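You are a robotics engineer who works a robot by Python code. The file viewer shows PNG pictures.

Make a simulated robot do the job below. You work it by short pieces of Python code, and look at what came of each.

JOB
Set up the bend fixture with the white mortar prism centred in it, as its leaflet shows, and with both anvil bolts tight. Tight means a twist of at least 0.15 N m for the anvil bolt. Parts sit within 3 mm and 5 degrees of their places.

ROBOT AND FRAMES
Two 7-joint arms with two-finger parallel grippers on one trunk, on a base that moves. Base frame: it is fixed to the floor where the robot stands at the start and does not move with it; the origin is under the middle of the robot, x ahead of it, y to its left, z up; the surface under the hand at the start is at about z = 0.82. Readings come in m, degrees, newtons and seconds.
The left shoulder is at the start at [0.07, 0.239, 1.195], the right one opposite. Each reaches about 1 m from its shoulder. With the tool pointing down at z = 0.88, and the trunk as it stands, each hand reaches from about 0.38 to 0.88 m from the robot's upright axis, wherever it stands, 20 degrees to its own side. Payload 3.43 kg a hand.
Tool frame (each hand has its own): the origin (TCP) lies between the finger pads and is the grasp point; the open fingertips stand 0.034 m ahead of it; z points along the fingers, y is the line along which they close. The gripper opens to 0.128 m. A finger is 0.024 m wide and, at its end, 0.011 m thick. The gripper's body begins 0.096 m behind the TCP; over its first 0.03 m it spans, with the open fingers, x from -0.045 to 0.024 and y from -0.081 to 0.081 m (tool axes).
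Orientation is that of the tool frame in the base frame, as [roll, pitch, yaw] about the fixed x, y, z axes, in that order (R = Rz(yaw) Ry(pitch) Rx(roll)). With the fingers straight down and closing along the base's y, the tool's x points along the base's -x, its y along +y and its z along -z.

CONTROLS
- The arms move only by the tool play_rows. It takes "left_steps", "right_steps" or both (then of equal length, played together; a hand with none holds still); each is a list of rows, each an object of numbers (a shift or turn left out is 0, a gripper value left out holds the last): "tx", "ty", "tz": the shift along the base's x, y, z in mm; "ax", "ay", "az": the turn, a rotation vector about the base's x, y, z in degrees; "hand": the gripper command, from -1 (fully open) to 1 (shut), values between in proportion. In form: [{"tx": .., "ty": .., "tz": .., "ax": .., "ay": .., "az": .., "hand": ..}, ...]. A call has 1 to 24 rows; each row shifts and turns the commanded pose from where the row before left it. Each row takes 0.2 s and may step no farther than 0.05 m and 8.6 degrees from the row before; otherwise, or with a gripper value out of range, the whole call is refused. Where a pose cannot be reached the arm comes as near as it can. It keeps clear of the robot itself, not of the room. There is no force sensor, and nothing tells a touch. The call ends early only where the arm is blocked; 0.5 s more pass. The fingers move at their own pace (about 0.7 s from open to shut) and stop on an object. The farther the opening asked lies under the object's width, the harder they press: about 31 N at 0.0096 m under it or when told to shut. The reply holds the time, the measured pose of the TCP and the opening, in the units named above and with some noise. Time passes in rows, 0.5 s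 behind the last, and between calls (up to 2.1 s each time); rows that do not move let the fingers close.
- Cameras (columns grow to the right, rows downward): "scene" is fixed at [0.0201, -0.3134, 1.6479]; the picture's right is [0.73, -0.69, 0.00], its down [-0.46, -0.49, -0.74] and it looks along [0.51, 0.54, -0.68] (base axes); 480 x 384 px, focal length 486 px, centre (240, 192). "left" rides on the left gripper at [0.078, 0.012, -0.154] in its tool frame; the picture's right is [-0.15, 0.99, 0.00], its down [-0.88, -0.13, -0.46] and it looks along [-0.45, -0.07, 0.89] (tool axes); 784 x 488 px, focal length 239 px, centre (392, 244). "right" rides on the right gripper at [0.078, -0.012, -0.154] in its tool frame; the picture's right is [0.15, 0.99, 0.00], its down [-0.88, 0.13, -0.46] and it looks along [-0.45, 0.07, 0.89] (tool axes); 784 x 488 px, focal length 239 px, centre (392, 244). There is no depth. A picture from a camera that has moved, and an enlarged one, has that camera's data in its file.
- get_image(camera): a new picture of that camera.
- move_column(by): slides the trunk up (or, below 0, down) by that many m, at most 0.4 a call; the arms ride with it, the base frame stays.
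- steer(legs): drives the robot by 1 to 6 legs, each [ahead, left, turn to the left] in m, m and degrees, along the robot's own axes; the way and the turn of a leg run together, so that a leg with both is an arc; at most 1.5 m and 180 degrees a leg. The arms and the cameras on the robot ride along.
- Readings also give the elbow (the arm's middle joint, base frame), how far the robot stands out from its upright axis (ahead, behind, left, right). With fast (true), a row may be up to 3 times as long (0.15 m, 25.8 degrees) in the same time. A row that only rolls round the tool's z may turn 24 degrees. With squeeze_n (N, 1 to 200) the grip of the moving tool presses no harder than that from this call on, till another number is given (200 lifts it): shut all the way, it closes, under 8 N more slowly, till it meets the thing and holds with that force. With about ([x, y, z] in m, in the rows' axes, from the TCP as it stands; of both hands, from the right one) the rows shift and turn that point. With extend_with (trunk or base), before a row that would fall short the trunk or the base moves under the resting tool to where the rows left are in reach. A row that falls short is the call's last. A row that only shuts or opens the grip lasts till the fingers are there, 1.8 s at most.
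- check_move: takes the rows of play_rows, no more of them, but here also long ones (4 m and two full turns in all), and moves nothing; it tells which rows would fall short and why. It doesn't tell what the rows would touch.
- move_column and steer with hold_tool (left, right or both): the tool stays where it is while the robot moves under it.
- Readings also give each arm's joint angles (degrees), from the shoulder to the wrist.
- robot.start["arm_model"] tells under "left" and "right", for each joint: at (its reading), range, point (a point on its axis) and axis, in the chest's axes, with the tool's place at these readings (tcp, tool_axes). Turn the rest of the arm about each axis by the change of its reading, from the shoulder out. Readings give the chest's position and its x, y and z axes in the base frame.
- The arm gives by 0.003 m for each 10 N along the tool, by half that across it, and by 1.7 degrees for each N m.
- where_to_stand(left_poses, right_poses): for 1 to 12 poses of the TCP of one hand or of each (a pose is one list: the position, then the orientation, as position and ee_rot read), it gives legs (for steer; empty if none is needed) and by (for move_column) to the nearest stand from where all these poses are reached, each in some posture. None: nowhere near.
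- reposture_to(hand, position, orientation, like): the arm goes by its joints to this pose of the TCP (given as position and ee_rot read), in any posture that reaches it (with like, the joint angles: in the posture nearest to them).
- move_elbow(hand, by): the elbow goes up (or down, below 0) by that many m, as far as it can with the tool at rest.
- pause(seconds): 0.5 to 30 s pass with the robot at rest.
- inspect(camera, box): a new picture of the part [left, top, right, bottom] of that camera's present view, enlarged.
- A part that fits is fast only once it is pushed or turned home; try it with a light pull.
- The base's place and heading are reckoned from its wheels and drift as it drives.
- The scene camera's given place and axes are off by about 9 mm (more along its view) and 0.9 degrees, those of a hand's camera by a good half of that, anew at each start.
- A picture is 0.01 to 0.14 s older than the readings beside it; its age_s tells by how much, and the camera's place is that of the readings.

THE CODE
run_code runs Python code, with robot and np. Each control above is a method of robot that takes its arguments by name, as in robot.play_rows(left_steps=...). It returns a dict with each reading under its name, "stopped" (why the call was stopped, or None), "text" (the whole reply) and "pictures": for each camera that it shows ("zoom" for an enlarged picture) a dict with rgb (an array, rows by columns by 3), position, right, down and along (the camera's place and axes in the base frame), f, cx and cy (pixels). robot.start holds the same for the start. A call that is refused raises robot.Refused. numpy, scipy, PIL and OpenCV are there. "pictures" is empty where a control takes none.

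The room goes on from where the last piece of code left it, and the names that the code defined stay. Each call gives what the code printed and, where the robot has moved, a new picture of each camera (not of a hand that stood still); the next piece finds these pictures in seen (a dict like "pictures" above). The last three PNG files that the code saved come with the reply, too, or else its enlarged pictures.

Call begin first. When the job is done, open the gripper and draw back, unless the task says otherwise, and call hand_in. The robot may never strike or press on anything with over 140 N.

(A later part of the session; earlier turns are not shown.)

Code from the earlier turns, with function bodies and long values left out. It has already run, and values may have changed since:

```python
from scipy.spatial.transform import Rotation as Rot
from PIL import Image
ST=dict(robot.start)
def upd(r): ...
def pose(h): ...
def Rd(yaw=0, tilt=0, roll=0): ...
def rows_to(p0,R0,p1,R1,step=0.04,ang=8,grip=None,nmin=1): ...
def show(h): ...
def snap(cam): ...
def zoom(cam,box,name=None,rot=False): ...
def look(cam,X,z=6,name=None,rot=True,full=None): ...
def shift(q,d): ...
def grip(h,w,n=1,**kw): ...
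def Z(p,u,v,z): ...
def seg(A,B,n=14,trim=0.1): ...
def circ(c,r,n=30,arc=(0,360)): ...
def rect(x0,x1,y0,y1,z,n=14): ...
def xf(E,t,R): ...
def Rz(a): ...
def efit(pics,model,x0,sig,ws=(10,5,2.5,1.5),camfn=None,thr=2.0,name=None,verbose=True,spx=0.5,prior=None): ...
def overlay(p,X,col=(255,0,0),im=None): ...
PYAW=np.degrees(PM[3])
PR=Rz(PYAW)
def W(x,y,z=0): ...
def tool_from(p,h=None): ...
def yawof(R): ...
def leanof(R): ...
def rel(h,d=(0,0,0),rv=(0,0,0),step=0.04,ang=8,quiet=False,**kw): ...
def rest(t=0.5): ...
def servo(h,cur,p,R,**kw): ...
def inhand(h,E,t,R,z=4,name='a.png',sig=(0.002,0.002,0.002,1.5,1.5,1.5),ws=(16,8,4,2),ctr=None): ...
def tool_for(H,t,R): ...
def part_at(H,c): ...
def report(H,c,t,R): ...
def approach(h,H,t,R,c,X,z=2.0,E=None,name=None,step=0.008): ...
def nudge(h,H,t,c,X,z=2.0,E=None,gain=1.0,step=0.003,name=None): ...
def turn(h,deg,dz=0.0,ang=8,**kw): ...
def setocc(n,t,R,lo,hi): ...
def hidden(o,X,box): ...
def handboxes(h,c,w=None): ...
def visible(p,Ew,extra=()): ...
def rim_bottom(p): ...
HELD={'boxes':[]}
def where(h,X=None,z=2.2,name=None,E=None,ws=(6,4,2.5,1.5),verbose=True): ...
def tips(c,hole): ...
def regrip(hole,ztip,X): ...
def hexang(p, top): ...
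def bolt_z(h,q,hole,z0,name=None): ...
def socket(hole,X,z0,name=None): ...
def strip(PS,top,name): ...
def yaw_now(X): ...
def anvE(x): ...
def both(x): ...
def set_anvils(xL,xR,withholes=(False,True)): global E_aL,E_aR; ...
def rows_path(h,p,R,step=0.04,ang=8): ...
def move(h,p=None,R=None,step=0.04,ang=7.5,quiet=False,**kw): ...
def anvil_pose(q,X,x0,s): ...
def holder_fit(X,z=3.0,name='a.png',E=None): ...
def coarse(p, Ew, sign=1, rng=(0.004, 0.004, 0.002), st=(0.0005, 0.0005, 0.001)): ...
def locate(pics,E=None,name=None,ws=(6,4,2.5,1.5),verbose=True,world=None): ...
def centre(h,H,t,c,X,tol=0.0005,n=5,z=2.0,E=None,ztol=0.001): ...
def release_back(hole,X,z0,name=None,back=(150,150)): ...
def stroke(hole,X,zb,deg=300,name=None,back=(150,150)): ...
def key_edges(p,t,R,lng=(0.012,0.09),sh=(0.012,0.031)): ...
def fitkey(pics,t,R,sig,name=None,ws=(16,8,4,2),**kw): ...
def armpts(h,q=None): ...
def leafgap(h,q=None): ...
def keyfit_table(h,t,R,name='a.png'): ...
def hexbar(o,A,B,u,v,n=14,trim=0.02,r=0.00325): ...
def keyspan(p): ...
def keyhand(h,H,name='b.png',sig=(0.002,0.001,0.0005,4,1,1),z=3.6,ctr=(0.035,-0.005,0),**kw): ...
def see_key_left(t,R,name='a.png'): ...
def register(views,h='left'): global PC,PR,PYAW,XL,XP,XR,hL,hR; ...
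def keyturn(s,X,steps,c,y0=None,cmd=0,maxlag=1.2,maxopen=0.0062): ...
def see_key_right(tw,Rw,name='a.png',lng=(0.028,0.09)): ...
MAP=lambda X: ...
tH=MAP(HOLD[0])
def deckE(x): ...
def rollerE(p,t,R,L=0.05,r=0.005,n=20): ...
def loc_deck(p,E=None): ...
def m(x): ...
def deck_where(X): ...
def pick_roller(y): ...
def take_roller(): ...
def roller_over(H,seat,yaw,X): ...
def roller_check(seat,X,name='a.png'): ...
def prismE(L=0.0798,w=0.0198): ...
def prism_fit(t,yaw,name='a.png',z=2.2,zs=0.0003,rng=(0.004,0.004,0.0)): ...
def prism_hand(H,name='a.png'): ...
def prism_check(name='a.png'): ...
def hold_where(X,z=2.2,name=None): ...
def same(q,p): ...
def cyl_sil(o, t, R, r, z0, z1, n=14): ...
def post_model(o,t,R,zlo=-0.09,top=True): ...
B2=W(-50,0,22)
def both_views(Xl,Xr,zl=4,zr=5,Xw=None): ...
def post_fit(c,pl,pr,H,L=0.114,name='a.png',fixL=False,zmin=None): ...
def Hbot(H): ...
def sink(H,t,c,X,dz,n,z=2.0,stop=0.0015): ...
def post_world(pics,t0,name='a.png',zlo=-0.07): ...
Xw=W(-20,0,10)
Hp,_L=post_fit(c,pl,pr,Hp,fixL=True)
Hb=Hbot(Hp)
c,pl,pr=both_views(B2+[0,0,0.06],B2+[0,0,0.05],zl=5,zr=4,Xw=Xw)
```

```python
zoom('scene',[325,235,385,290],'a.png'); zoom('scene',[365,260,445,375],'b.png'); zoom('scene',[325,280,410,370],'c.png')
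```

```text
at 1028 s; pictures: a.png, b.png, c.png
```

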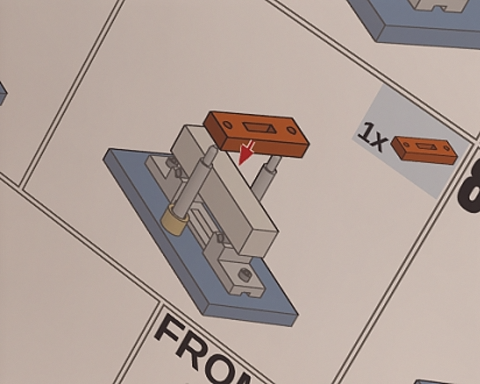

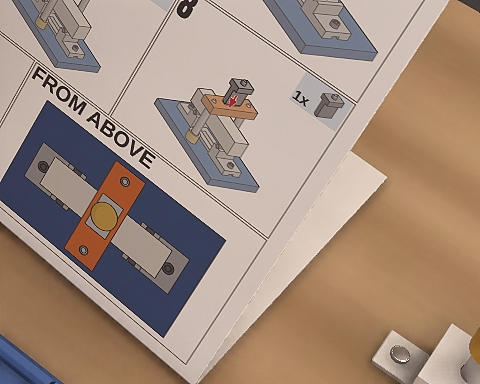

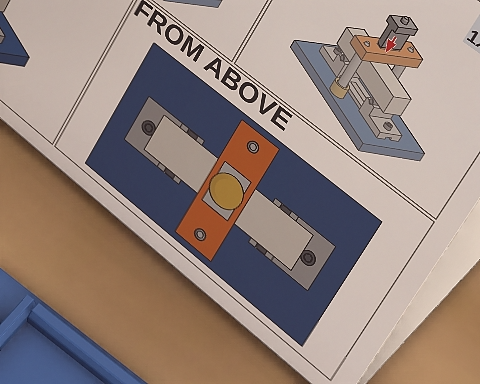

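```python
move('left',[0.30,0.70,1.10],Rd(PYAW),quiet=True)
move('left',[0.48,0.68,1.20],Rd(PYAW))
move('right',[0.36,0.38,1.25],Rd(50,15))
r=robot.move_column(by=-0.12); upd(r); rest(); show('left'); show('right'); print(ST['right_elbow'],ST['left_elbow'],ST['chest position'])
for yaw in (97.3,-82.7):
    e=list(Rd(yaw).as_euler('xyz',degrees=True))
    print(robot.where_to_stand(left_poses=[[0.7337,0.656,0.858]+e,[0.7337,0.656,0.98]+e])['text'])
```

```text
left [0.4779 0.6804 1.1983] [-179.9, 0.3, -175.6] open 0.034 J [106.3, 31.7, -92.9, 102.2, -75.5, 92.4, -105.7] t 1030.9
right [0.3595 0.3769 1.2511] [-180.0, 15.0, -130.2] open 0.1281 J [124.3, 49.2, -101.0, 131.1, -71.2, 74.5, -148.9] t 1033.1
left [0.4779 0.6802 1.0803] [179.8, 0.2, -175.6] open 0.034 J [105.8, 31.6, -93.3, 102.6, -76.3, 92.0, -105.3] t 1035.8
right [0.3595 0.377  1.131 ] [-180.0, 15.0, -130.2] open 0.1281 J [125.1, 49.1, -102.0, 131.0, -71.1, 73.9, -149.2] t 1035.8
[0.2255, 0.0042, 1.3661] [0.3283, 0.9835, 1.2988] [-0.1003, 0.5434, 1.1952]
legs: [[0.225, 0.0, 0.0]]
by: 0.0
legs: [[0.225, 0.0, 0.0]]
by: 0.0
at 1036 s; pictures: scene, right, left
```

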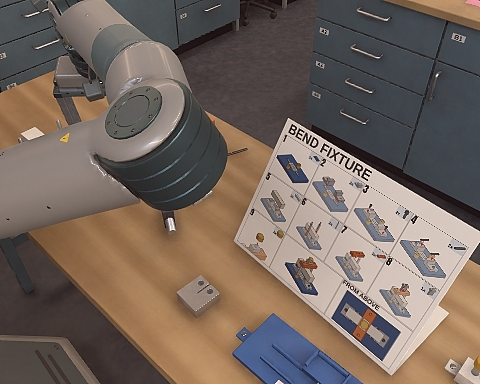

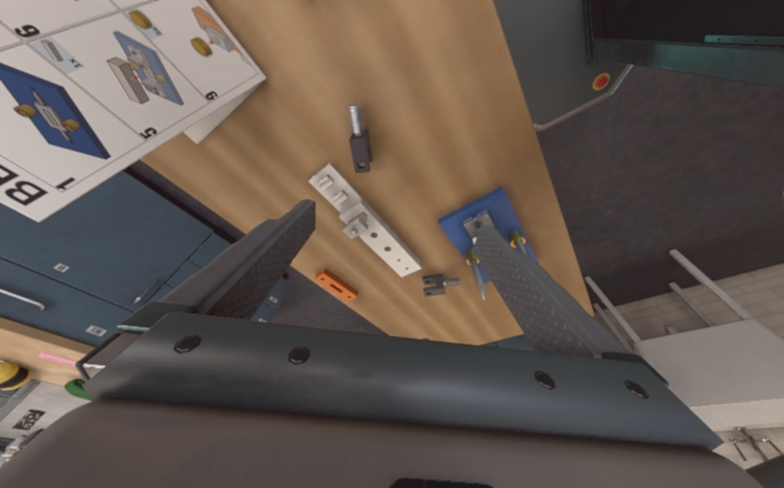

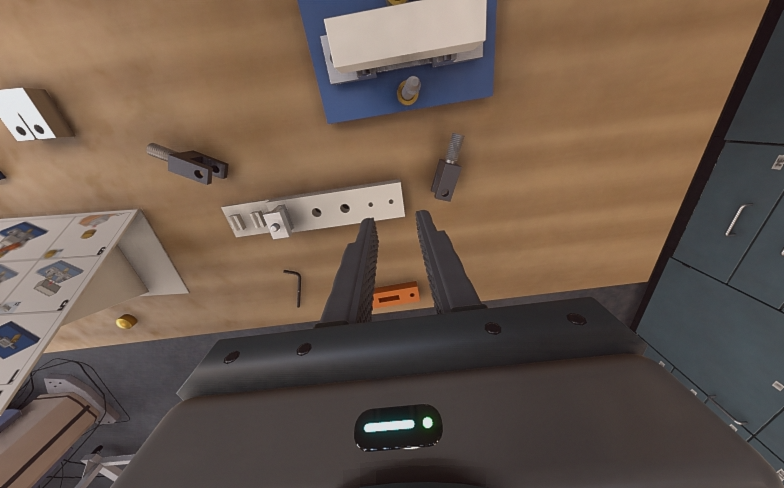

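```python
r=robot.steer(legs=[[0.10,0,0]]); upd(r); rest(); print(r['stopped'],ST['robot x, y, heading'])
grip('left',0.060,2)
BR0=np.array([0.7337,0.656,0.84])
p0,R0=pose('left')
rows=rows_to(p0,R0,BR0+[0,0,0.16],Rd(97.3),0.05,8)+rows_to(BR0+[0,0,0.16],Rd(97.3),BR0+[0,0,0.015],Rd(97.3),0.03,8)
print(robot.check_move(left_steps=rows)['text'])
```

```text
None [-0.0088, 0.543, 0.2]
every row is in reach
at 1039 s; pictures: scene, right, left
```

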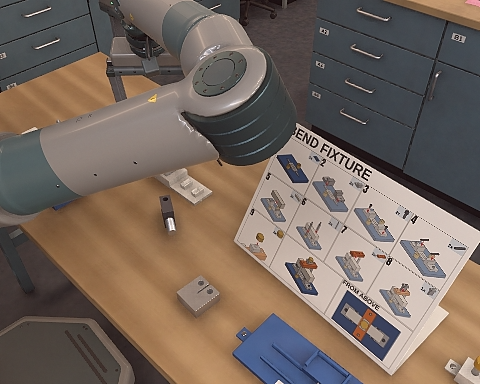

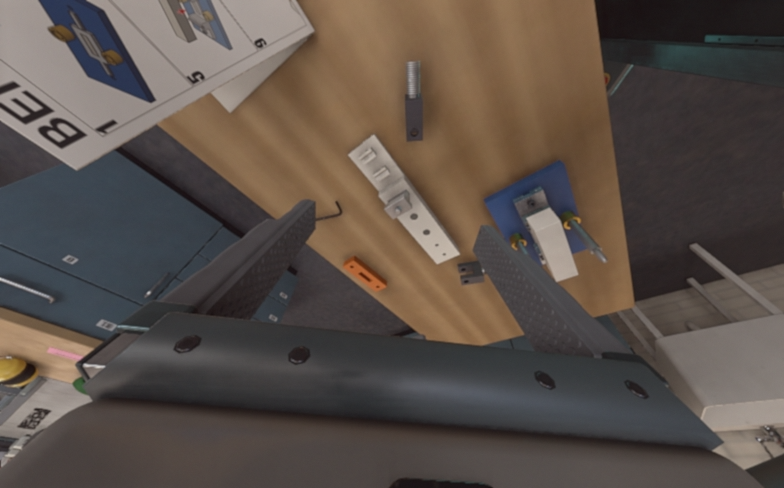

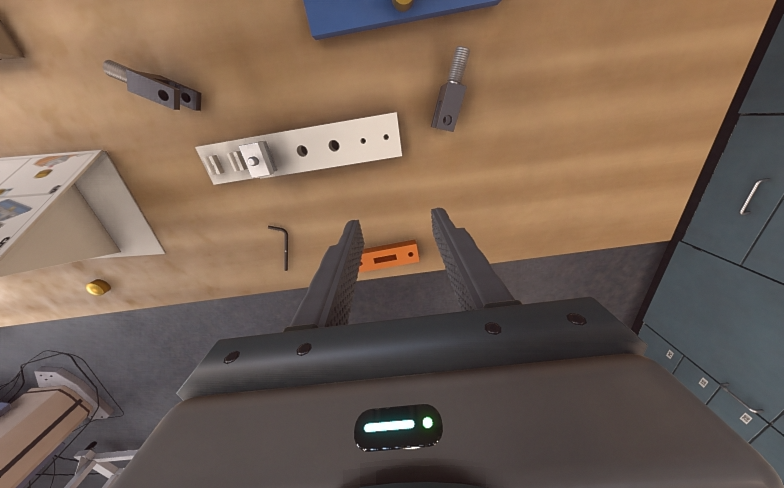

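```python
grip('left',0.10,2)
move('left',[0.72,0.656,0.96],Rd(7.3)); rest()
pb1=look('left',BR0,4,'a.png')
move('left',[BR0[0],BR0[1],0.94],Rd(97.3)); rest()
pb2=look('left',BR0,3.5,'b.png')
```

```text
left [0.7239 0.6566 0.9604] [179.9, 0.0, -172.9] open 0.1004 J [93.7, 18.3, -96.5, 69.2, -85.0, 86.1, -123.1] t 1041.1
left [0.7316 0.6565 0.9403] [-179.9, 0.1, -82.4] open 0.1004 J [93.8, 17.0, -100.3, 66.5, -83.3, 83.0, -34.2] t 1045.4
at 1046 s; pictures: scene, left, a.png, b.png
```

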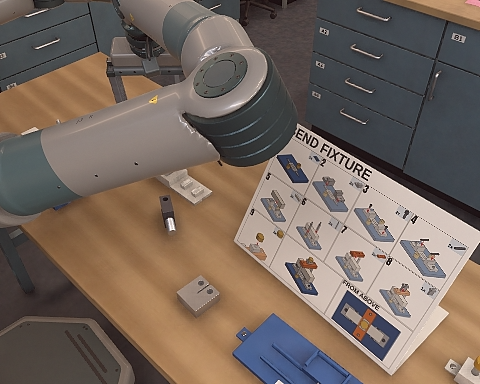

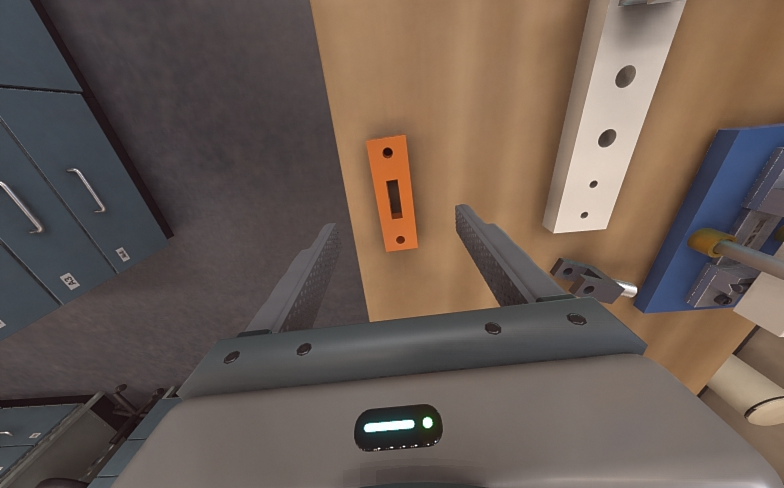

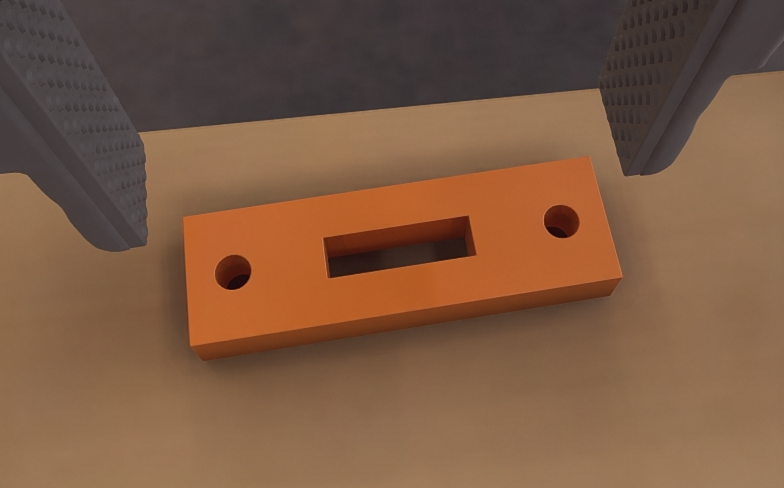

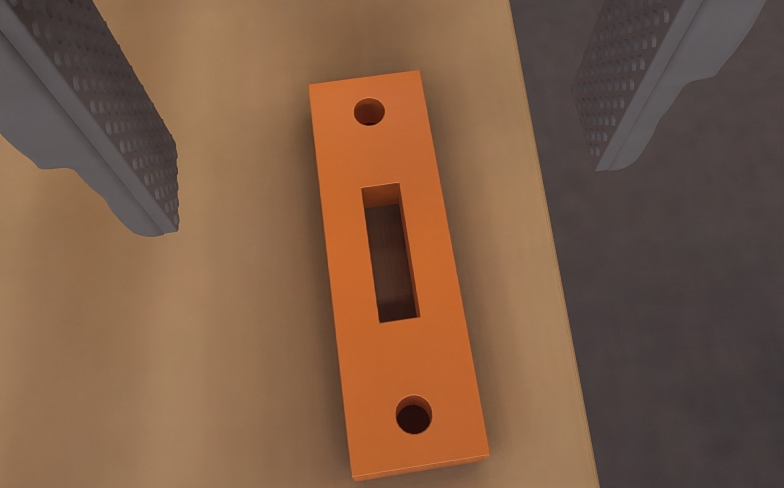

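```python
def bridge_E(L=0.126,Wd=0.040,r=0.0055,sl=0.044,sw=0.013,sp=0.1):
    return np.vstack([rect(-L/2,L/2,-Wd/2,Wd/2,0,24),circ((sp/2,0,0),r,24),circ((-sp/2,0,0),r,24),rect(-sl/2,sl/2,-sw/2,sw/2,0,12)])
# corners for a first guess
def g(p,u,v): return Z(p,u,v,0.838)
for p,pts in((pb1,[(233,272),(561,221)]),(pb2,[(369,111),(414,415)])):
    A,B=[g(p,*x) for x in pts]; print(A,B,np.linalg.norm(A-B),(A+B)/2,np.degrees(np.arctan2(*(A-B)[[1,0]])))
```

```text
[0.7269 0.704  0.838 ] [0.7399 0.6046 0.838 ] 0.10021929714335784 [0.7334 0.6543 0.838 ] 97.45821951644258
[0.7262 0.7047 0.838 ] [0.7391 0.6049 0.838 ] 0.10065131022322162 [0.7326 0.6548 0.838 ] 97.398032607378
at 1046 s; pictures: none, as the robot has not moved
```

```python
def bmodel(x,i,thick=True):
    E=bridge_E(*x[4:9]); 
    if i==0: E=np.vstack([E,seg((-x[4]/2,x[5]/2,-x[9]),(x[4]/2,x[5]/2,-x[9]),20)])
    t=x[:3]+(x[10:13] if i==0 else 0)
    return xf(E,t,Rz(x[3]))
x0=np.r_[0.7326,0.6548,0.8392,97.4,0.126,0.040,0.0055,0.044,0.0128,0.019,0.0007,-0.0005,0]
x,sd=efit([pb1,pb2],lambda x:[bmodel(x,0),bmodel(x,1)],x0,[.002,.002,.002,1,.004,.002,.001,.003,.002,.003,.001,.001,.001],ws=(12,6,3,1.5),name='a.png')
print(np.round(x,5),np.round(sd,5))
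xB=x
```

```text
efit n 404 good 404 of 404
[ 0.7327  0.6544  0.8387 97.392   0.1279  0.0398  0.0053  0.0447  0.0128  0.0199  0.0004 -0.0003  0.0001] [0.     0.0001 0.0002 0.0273 0.0001 0.0001 0.     0.0001 0.0001 0.0003 0.0001 0.0001 0.0002]
at 1046 s; pictures: a.png
```

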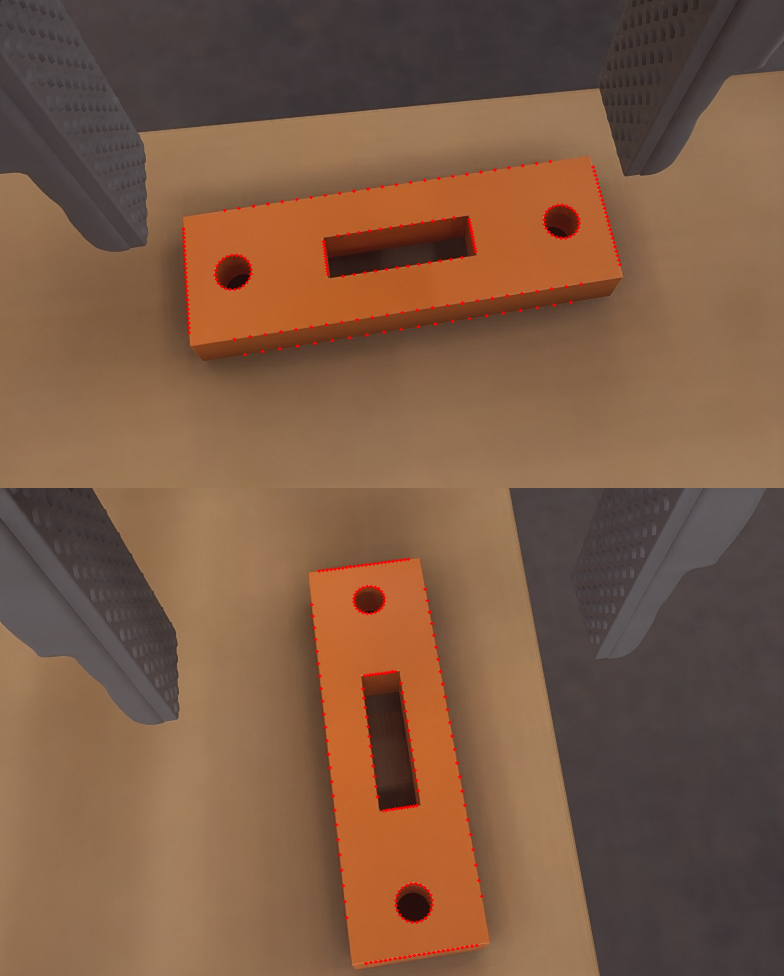

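```python
EB=bridge_E(0.128,0.040,0.0053,0.0447,0.0128)
tB=xB[:3].copy(); RB=Rz(xB[3])
def part_where(E,t,R,z=3,name=None,h='left'):
    f=snap(h); p=look(h,t,z,full=f); x=locate([p],world=visible(p,xf(E,t,R)),name=name); q=shift(p,x); return tool_from(q,h),q
grip('left',0.058,2)
tgt=tB+[0,0,0.0185]; Rg=Rd(xB[3])
c,q=part_where(EB,tB,RB)
servo('left',c,tgt+[0,0,0.028],Rg,step=0.015); rest()
c,q=part_where(EB,tB,RB,2.5); print(RB.inv().apply(c[0]-tgt)*1000,yawof(c[1]),leanof(c[1]))
servo('left',c,tgt+[0,0,0.004],Rg,step=0.008); rest()
c,q=part_where(EB,tB,RB,2.3,'a.png'); print(RB.inv().apply(c[0]-tgt)*1000,yawof(c[1]),leanof(c[1]))
```

```text
efit n 192 good 192 of 192
  cam shift [-0.19 -0.11  0.24] [-0.01 -0.    0.02] sd [0.3  0.27 0.21]
left [0.7313 0.654  0.8834] [-179.8, -0.1, -82.4] open 0.058 J [89.3, 16.3, -101.4, 65.3, -86.0, 78.7, -34.3] t 1048.1
  efit n 192 good 192 of 192
  cam shift [-1.23  1.36  1.75] [ 0.02  0.02 -0.02] sd [0.24 0.2  0.2 ]
[-0.4789  0.7024 26.0729] 97.53847036517075 [ 0.24 -0.06]
left [0.7324 0.6532 0.8611] [-179.9, -0.1, -82.4] open 0.058 J [87.5, 15.7, -101.8, 63.7, -86.8, 77.4, -35.0] t 1049.8
  efit n 192 good 192 of 192
  cam shift [-1.17 -1.8   0.84] [-0.03  0.01 -0.01] sd [0.22 0.18 0.19]
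[-1.0455 -0.8009  4.6976] 97.52709838946754 [ 0.05 -0.1 ]
at 1050 s; pictures: scene, left, a.png
```

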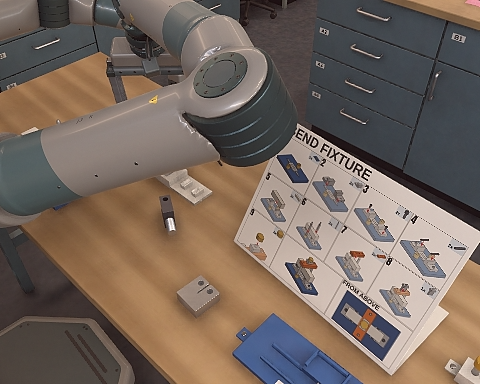

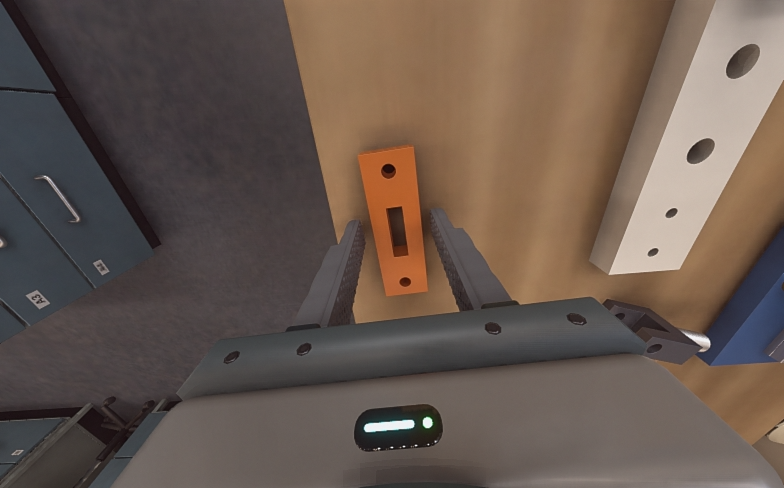

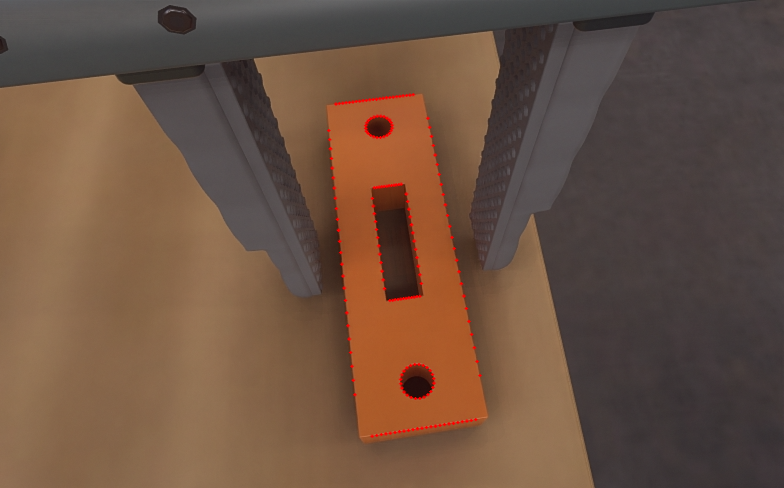

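```python
servo('left',c,tgt+[0,0,0.0005],Rg,step=0.004,quiet=True); rest()
c,q=part_where(EB,tB,RB,2.3); print(RB.inv().apply(c[0]-tgt)*1000)
print(grip('left',0.046,2)); print(grip('left',0.0,3,squeeze_n=10)); print(grip('left',0.0,2,squeeze_n=200))
rel('left',[0,0,0.012],step=0.004,quiet=True); rel('left',[0,0,0.06],step=0.02); rest()
HB=inhand('left',EB,(0,0,0.019),Rd(0).inv(),z=2.3,name='a.png')
```

```text
efit n 192 good 192 of 192
  cam shift [-0.44 -1.27  2.21] [-0.01  0.   -0.04] sd [0.21 0.17 0.18]
[ 0.7124 -0.3455 -0.0943]
0.0459
0.0397
0.0401
left [0.73   0.6543 0.929 ] [179.8, 0.2, -82.8] open 0.0401 J [92.2, 16.8, -100.1, 66.1, -84.3, 82.3, -34.7] t 1056.8
  efit n 192 good 174 of 192
  part [0.0004 0.     0.0203] ypr [179.78   0.24 179.99] sd [0.07 0.04 0.23] [0.06 0.49 0.17]
at 1057 s; pictures: scene, left, a.png
```

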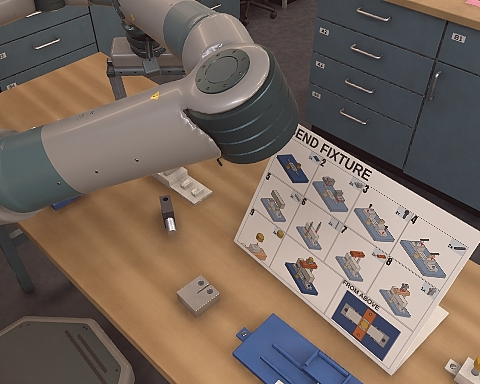

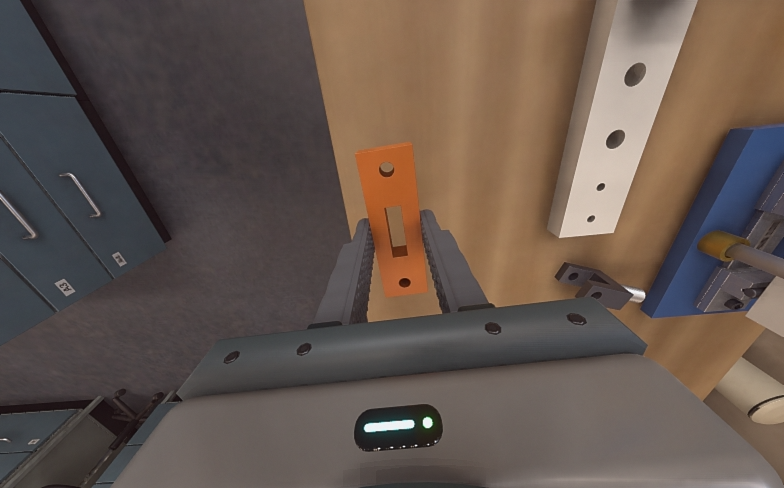

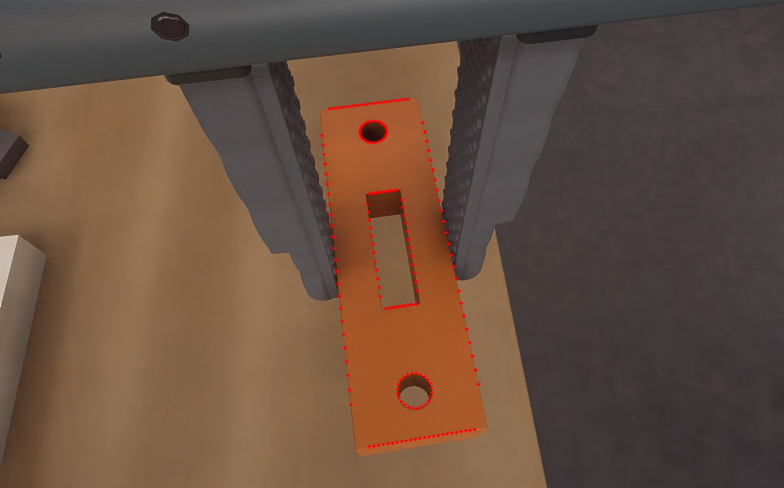

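```python
move('left',[0.68,0.67,1.07],Rd(97.4),step=0.03,quiet=True)
move('left',[0.58,0.70,1.08],Rd(PYAW),step=0.03,ang=6)
r=robot.steer(legs=[[-0.115,0,0]]); upd(r); rest(); print(r['stopped'],ST['robot x, y, heading'])
HB2=inhand('left',EB,HB[0],HB[1],z=2.3,name='a.png',ws=(6,3,1.5))
```

```text
left [0.5813 0.6991 1.0797] [180.0, 0.1, -175.2] open 0.0401 J [102.2, 33.7, -88.9, 102.4, -78.7, 95.4, -106.4] t 1062.9
None [-0.1219, 0.5389, 0.7]
  efit n 192 good 175 of 192
  part [0.0007 0.0001 0.0195] ypr [ 179.78   -0.07 -179.67] sd [0.06 0.04 0.23] [0.05 0.5  0.17]
at 1065 s; pictures: scene, right, left, a.png
```

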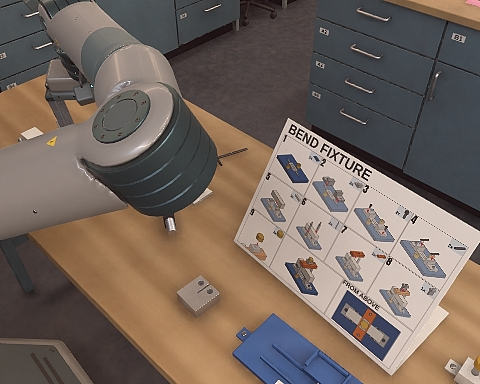

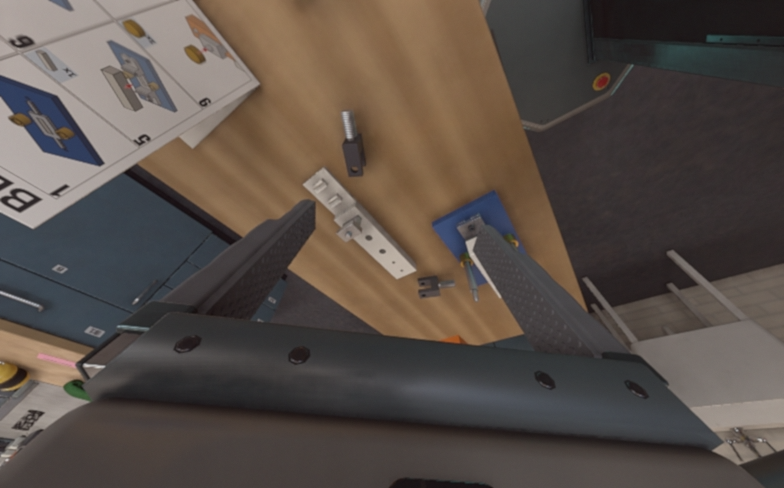

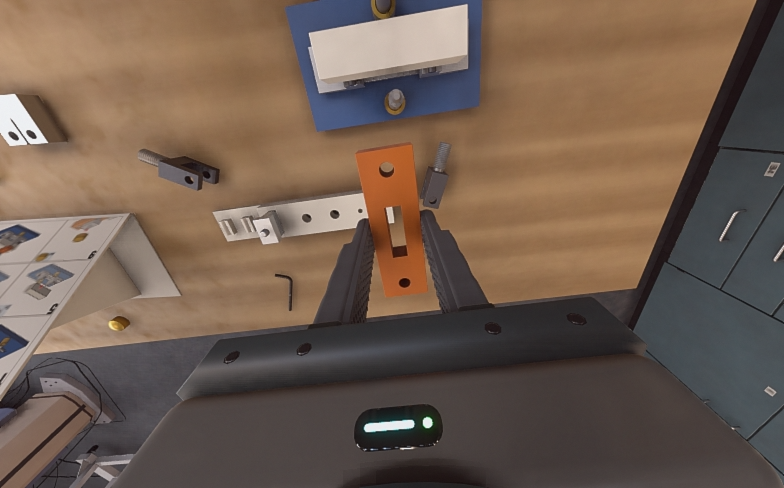

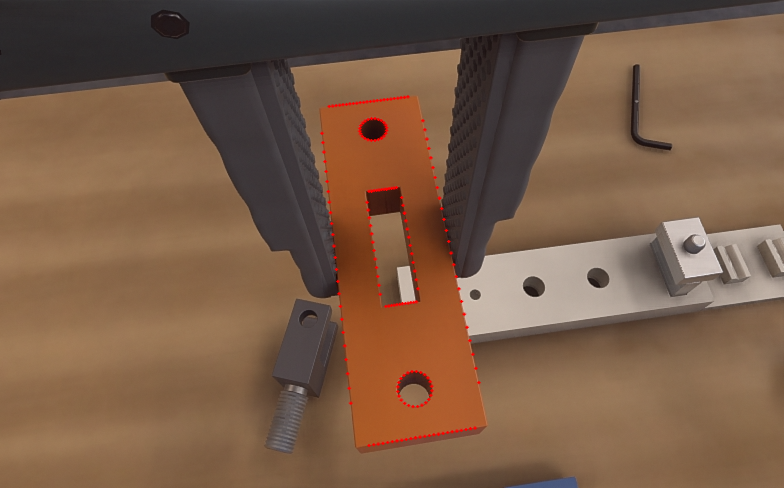

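```python
HB=(np.array([0.00055,0.00005,0.0197]),Rot.from_euler('ZYX',[179.78,0.0,180.1],degrees=True))
HELD['boxes']=[(HB[0],HB[1],(-0.066,-0.022,-0.022),(0.066,0.022,0.001))]
mp=register([([0.42,0.705,1.06],Rd(PYAW)),([0.40,0.68,1.05],Rd(PYAW+15)),([0.41,0.72,1.07],Rd(PYAW-10))])
tH=mp(tH); RH=Rz(PYAW); print(tH)
move('right',[0.335,0.45,1.05],Rd(72,35)); rest()
```

```text
efit n 211 good 207 of 217
  part [0.317  0.7049 0.84  ] ypr [4.5  0.01 0.01] sd [0.04 0.05 0.16] [0.03 0.07 0.08]
  efit n 196 good 190 of 220
  part [0.3159 0.7045 0.8401] ypr [ 4.45  0.03 -0.01] sd [0.04 0.06 0.19] [0.03 0.08 0.08]
  efit n 185 good 182 of 197
  part [0.3148 0.7056 0.8389] ypr [4.42 0.04 0.05] sd [0.05 0.06 0.19] [0.03 0.08 0.08]
plate [0.3162 0.7051 0.8396 4.4548] spread [0.0005 0.0005 0.0004 0.0362] was [0.317  0.7036 0.8392] 4.2968673960774835
[0.5184 0.6754 0.8431]
right [0.3339 0.4499 1.047 ] [179.9, 34.8, -108.0] open 0.1281 J [107.0, 52.4, -101.7, 139.4, -92.7, 50.0, -161.3] t 1072.5
at 1073 s; pictures: scene, right, left, 2382_zoom.png, 2386_zoom.png, 2390_zoom.png
```

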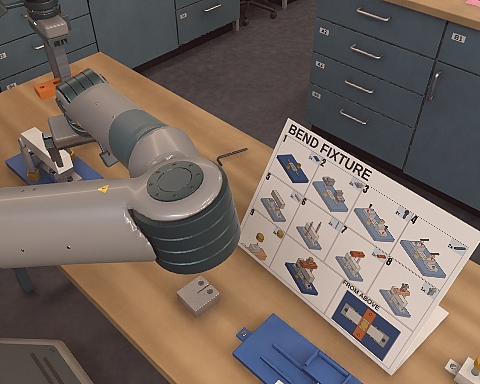

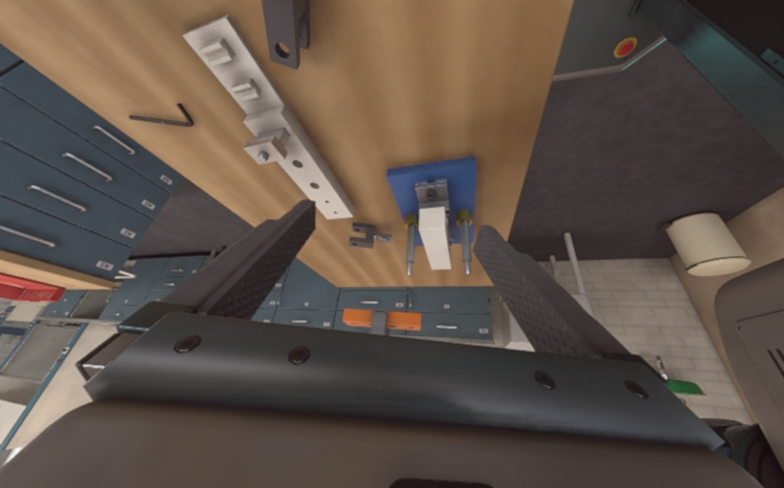

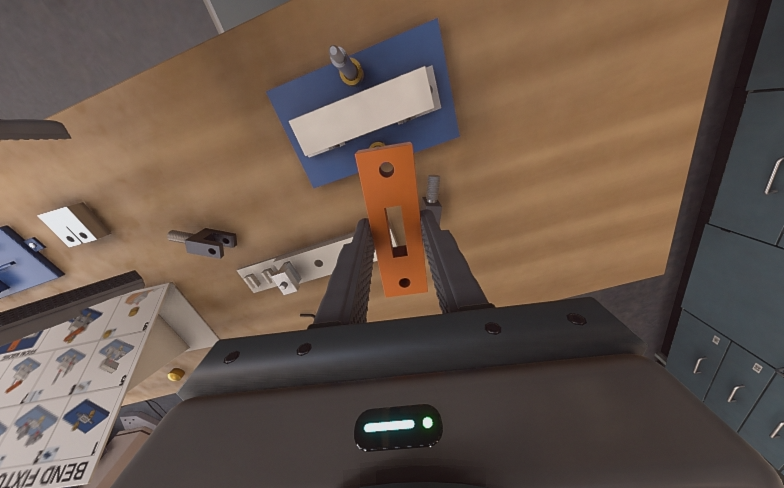

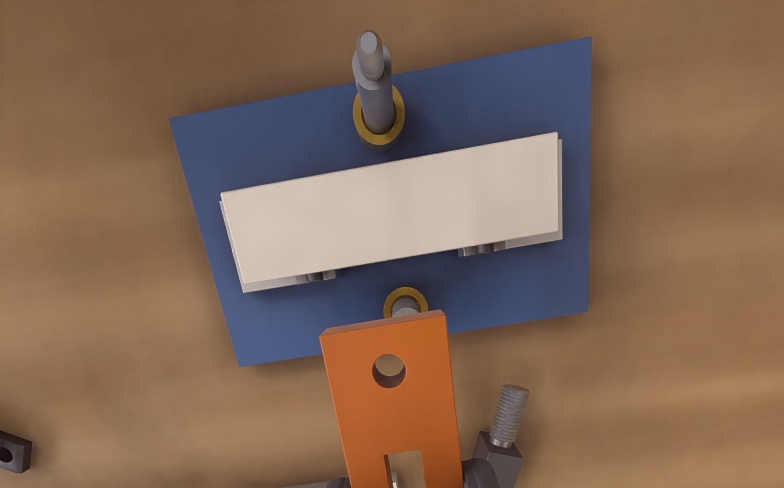

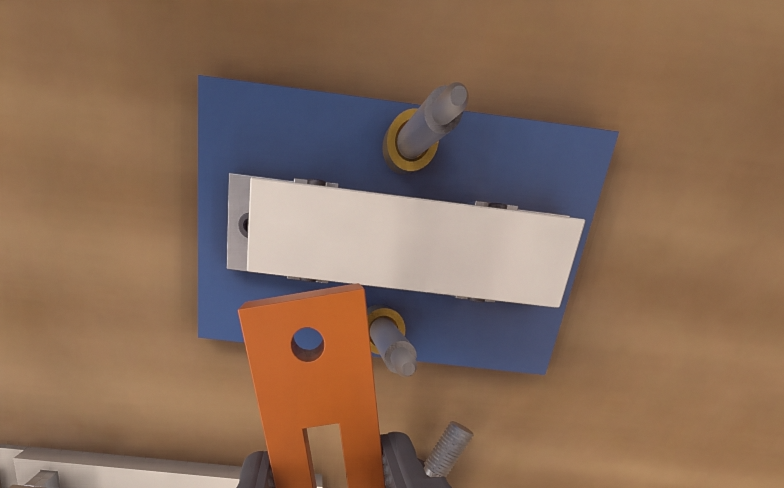

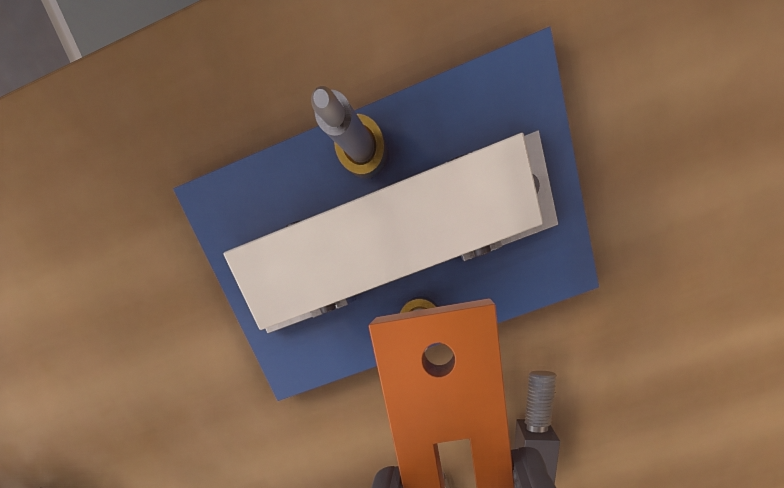

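```python
seatB=W(-0.2,-0.15,120); Xw=W(0,0,20)
tp,tR=tool_for(HB,seatB+[0,0,0.07],PR); move('left',tp,tR); rest()
c,q=where('left',Xw,1.9); report(HB,c,seatB,PR)
c,q=approach('left',HB,seatB+[0,0,0.034],PR,c,Xw,z=1.9,name='b.png',step=0.01); report(HB,c,seatB,PR)
pl=same(q,look('left',W(-10,0,150),2.5,'a.png'))
cr,qr=where('right',W(0,0,30),4,verbose=False); pr=same(qr,look('right',W(0,0,125),5))
def bridge_side(t,R): return xf(np.vstack([rect(-0.064,0.064,-0.02,0.02,0,14),seg((-0.064,-0.02,-0.02),(0.064,-0.02,-0.02),20),seg((-0.064,-0.02,-0.02),(-0.064,-0.02,0),8),seg((0.064,-0.02,-0.02),(0.064,-0.02,0),8),circ((0.05,0,0),0.0053,12),circ((-0.05,0,0),0.0053,12)]),t,R)
Image.fromarray(overlay(pr,np.vstack([bridge_side(*part_at(HB,c))[:,:3],circ(W(49.8,-0.15,126),0.003,8)[:,:3],circ(W(-50.15,-0.15,126),0.003,8)[:,:3]]))).save('c.png')
```

```text
left [0.3157 0.7055 1.0491] [-180.0, -0.3, -176.0] open 0.0401 J [101.9, 40.4, -88.0, 131.2, -76.7, 91.2, -85.5] t 1074.2
  efit n 168 good 137 of 168
  cam shift [1.39 0.74 1.72] [ 0.02 -0.01 -0.07] sd [0.38 0.42 0.24]
  off (fixture mm) [-0.35  0.22 69.5 ] rot [ 0.18  0.42 -0.19]
  efit n 158 good 138 of 158
  cam shift [ 0.8  -1.3   0.81] [-0.05 -0.02  0.04] sd [0.33 0.38 0.21]
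  asked [  0.2   -0.15 -35.5 ] got [ -0.35  -0.36 -35.22]
  off (fixture mm) [-0.56 -0.26 34.28] rot [-0.16  0.03  0.24]
at 1076 s; pictures: scene, left, b.png, a.png, c.png
```

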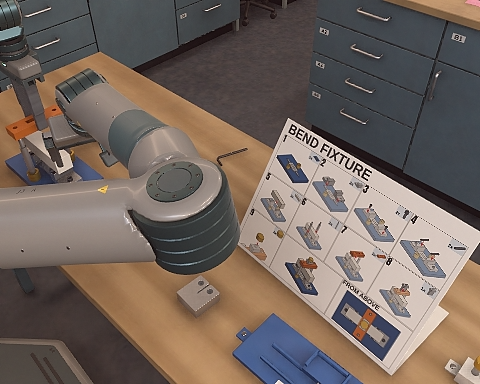

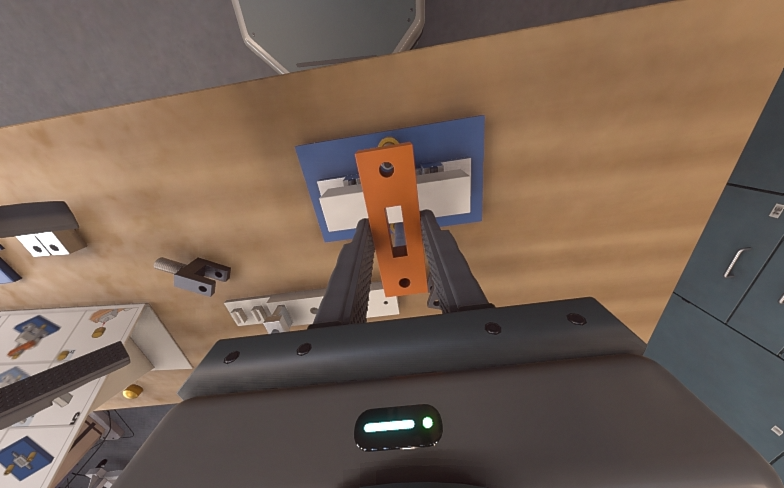

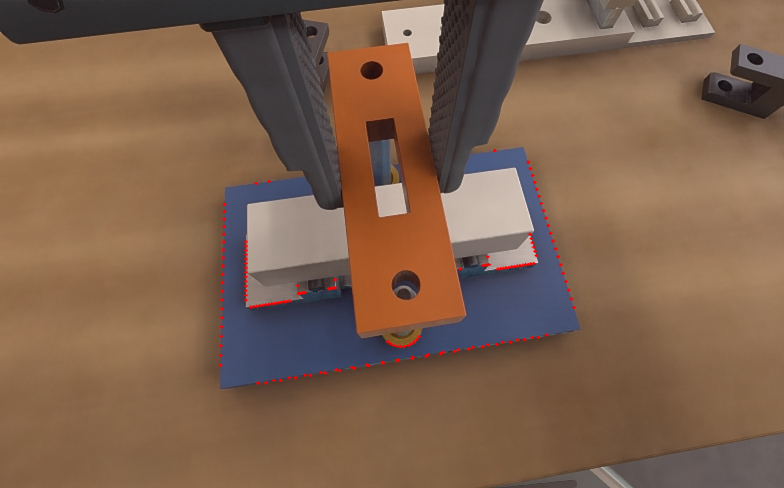

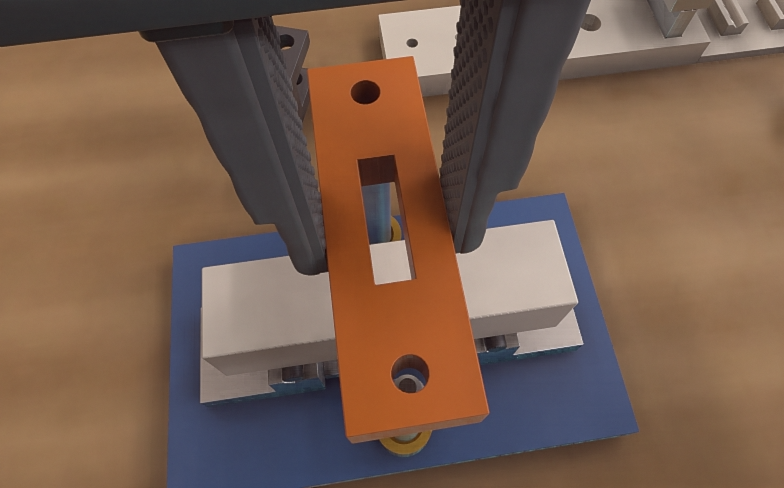

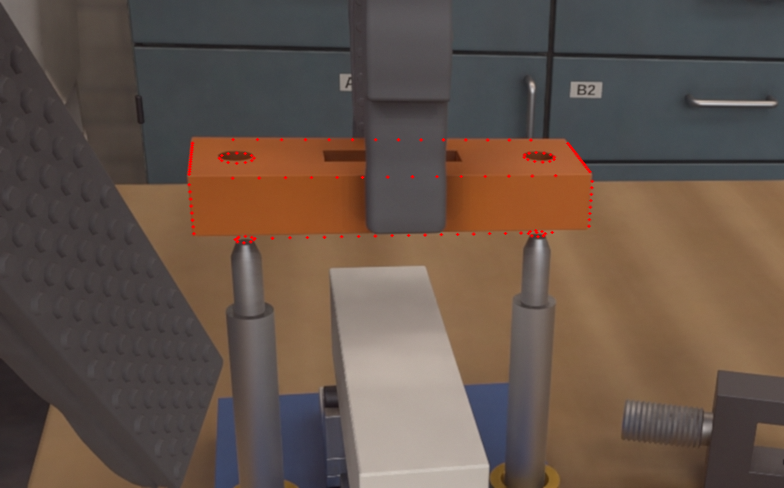

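```python
HB=(HB[0]+np.array([0.0002,0,-0.0004]),HB[1])
c=centre('left',HB,seatB+[0,0,0.028],c,Xw,tol=0.0005,z=1.9); report(HB,c,seatB,PR)
c=sink(HB,seatB,c,Xw,0.003,4,z=1.9,stop=0.002); report(HB,c,seatB,PR)
pl=look('left',W(-10,0,135),2.5,'a.png')
pr=same(qr,look('right',W(0,0,120),5))
Image.fromarray(overlay(pr,bridge_side(*part_at(HB,c))[:,:3])).save('c.png')
```

```text
now [-0.2   0.75  0.14]
  now [ 0.4  -0.53 -0.83]
  now [-0.49  0.25 -0.8 ]
  now [-0.81 -0.05  0.39]
  now [-0.42 -0.92  1.39]
  off (fixture mm) [-0.42 -0.92 29.39] rot [-0.16 -0.01  0.26]
  at [ 0.33 -0.16 26.35] went 3.04 lean [-0.01  0.19]
  at [ 0.2   0.16 23.14] went 3.21 lean [0.05 0.23]
  at [ 0.05  0.01 20.08] went 3.06 lean [0.08 0.24]
  at [ 0.   -0.16 17.16] went 2.92 lean [0.04 0.2 ]
  off (fixture mm) [ 0.   -0.16 17.16] rot [-0.2   0.05  0.24]
at 1086 s; pictures: scene, left, a.png, c.png
```

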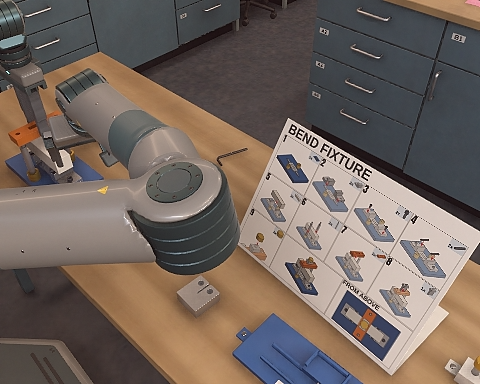

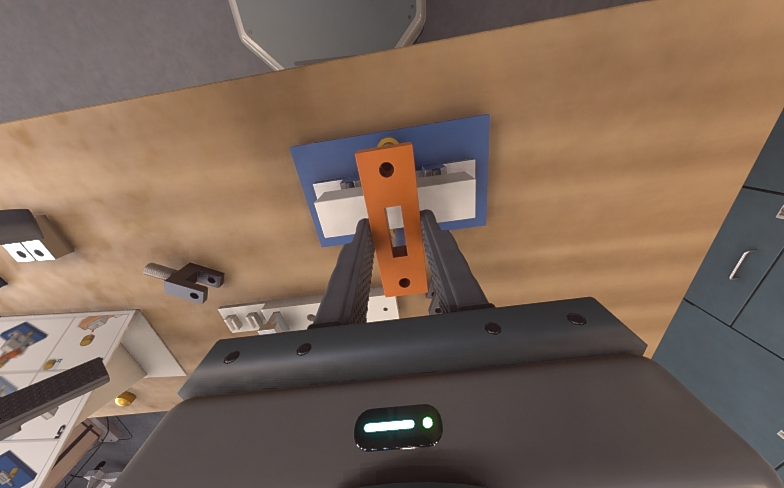

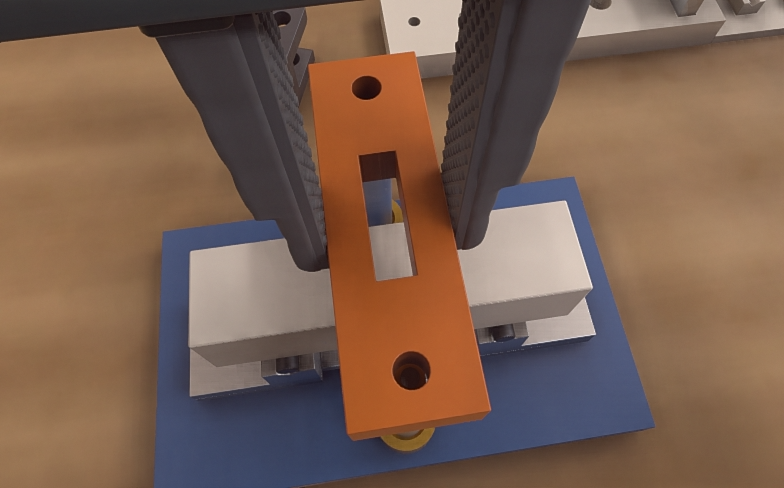

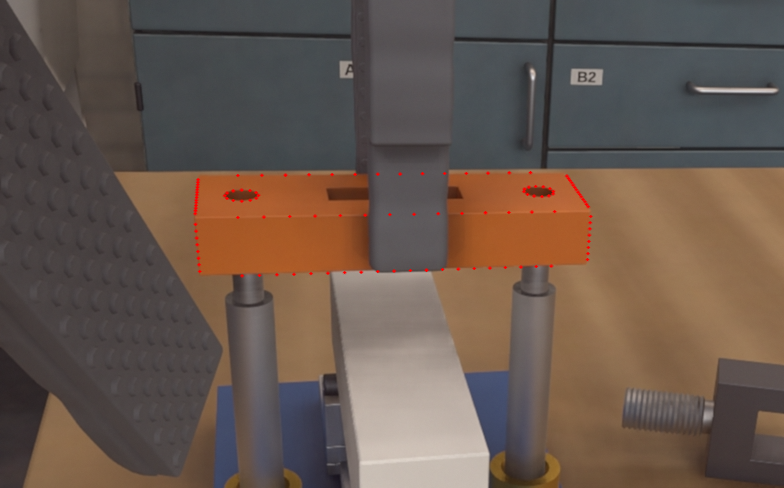

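```python
c=sink(HB,seatB,c,Xw,0.0035,4,z=1.9,stop=0.002)
c=sink(HB,seatB,c,Xw,0.002,3,z=1.9,stop=0.0013); report(HB,c,seatB,PR)
pl=look('left',W(-10,0,120),2.5,'a.png')
pr=same(qr,look('right',W(0,0,110),5))
Image.fromarray(overlay(pr,bridge_side(seatB,PR)[:,:3])).save('c.png')
```

```text
at [ 0.32  0.38 13.45] went 3.72 lean [0.01 0.23]
  at [0.9  0.69 9.94] went 3.51 lean [0.1  0.17]
  at [ 0.   -0.19  6.06] went 3.88 lean [0.05 0.18]
  at [-0.36 -0.35  3.22] went 2.84 lean [-0.04  0.18]
  at [0.19 0.41 1.23] went 1.99 lean [0.06 0.24]
  at [ 0.07  0.18 -0.17] went 1.4 lean [0.02 0.16]
  at [ 0.24 -0.2  -0.12] went -0.05 lean [-0.01  0.08]
  short
  off (fixture mm) [ 0.24 -0.2  -0.12] rot [-0.08 -0.01  0.22]
at 1094 s; pictures: scene, left, a.png, c.png
```

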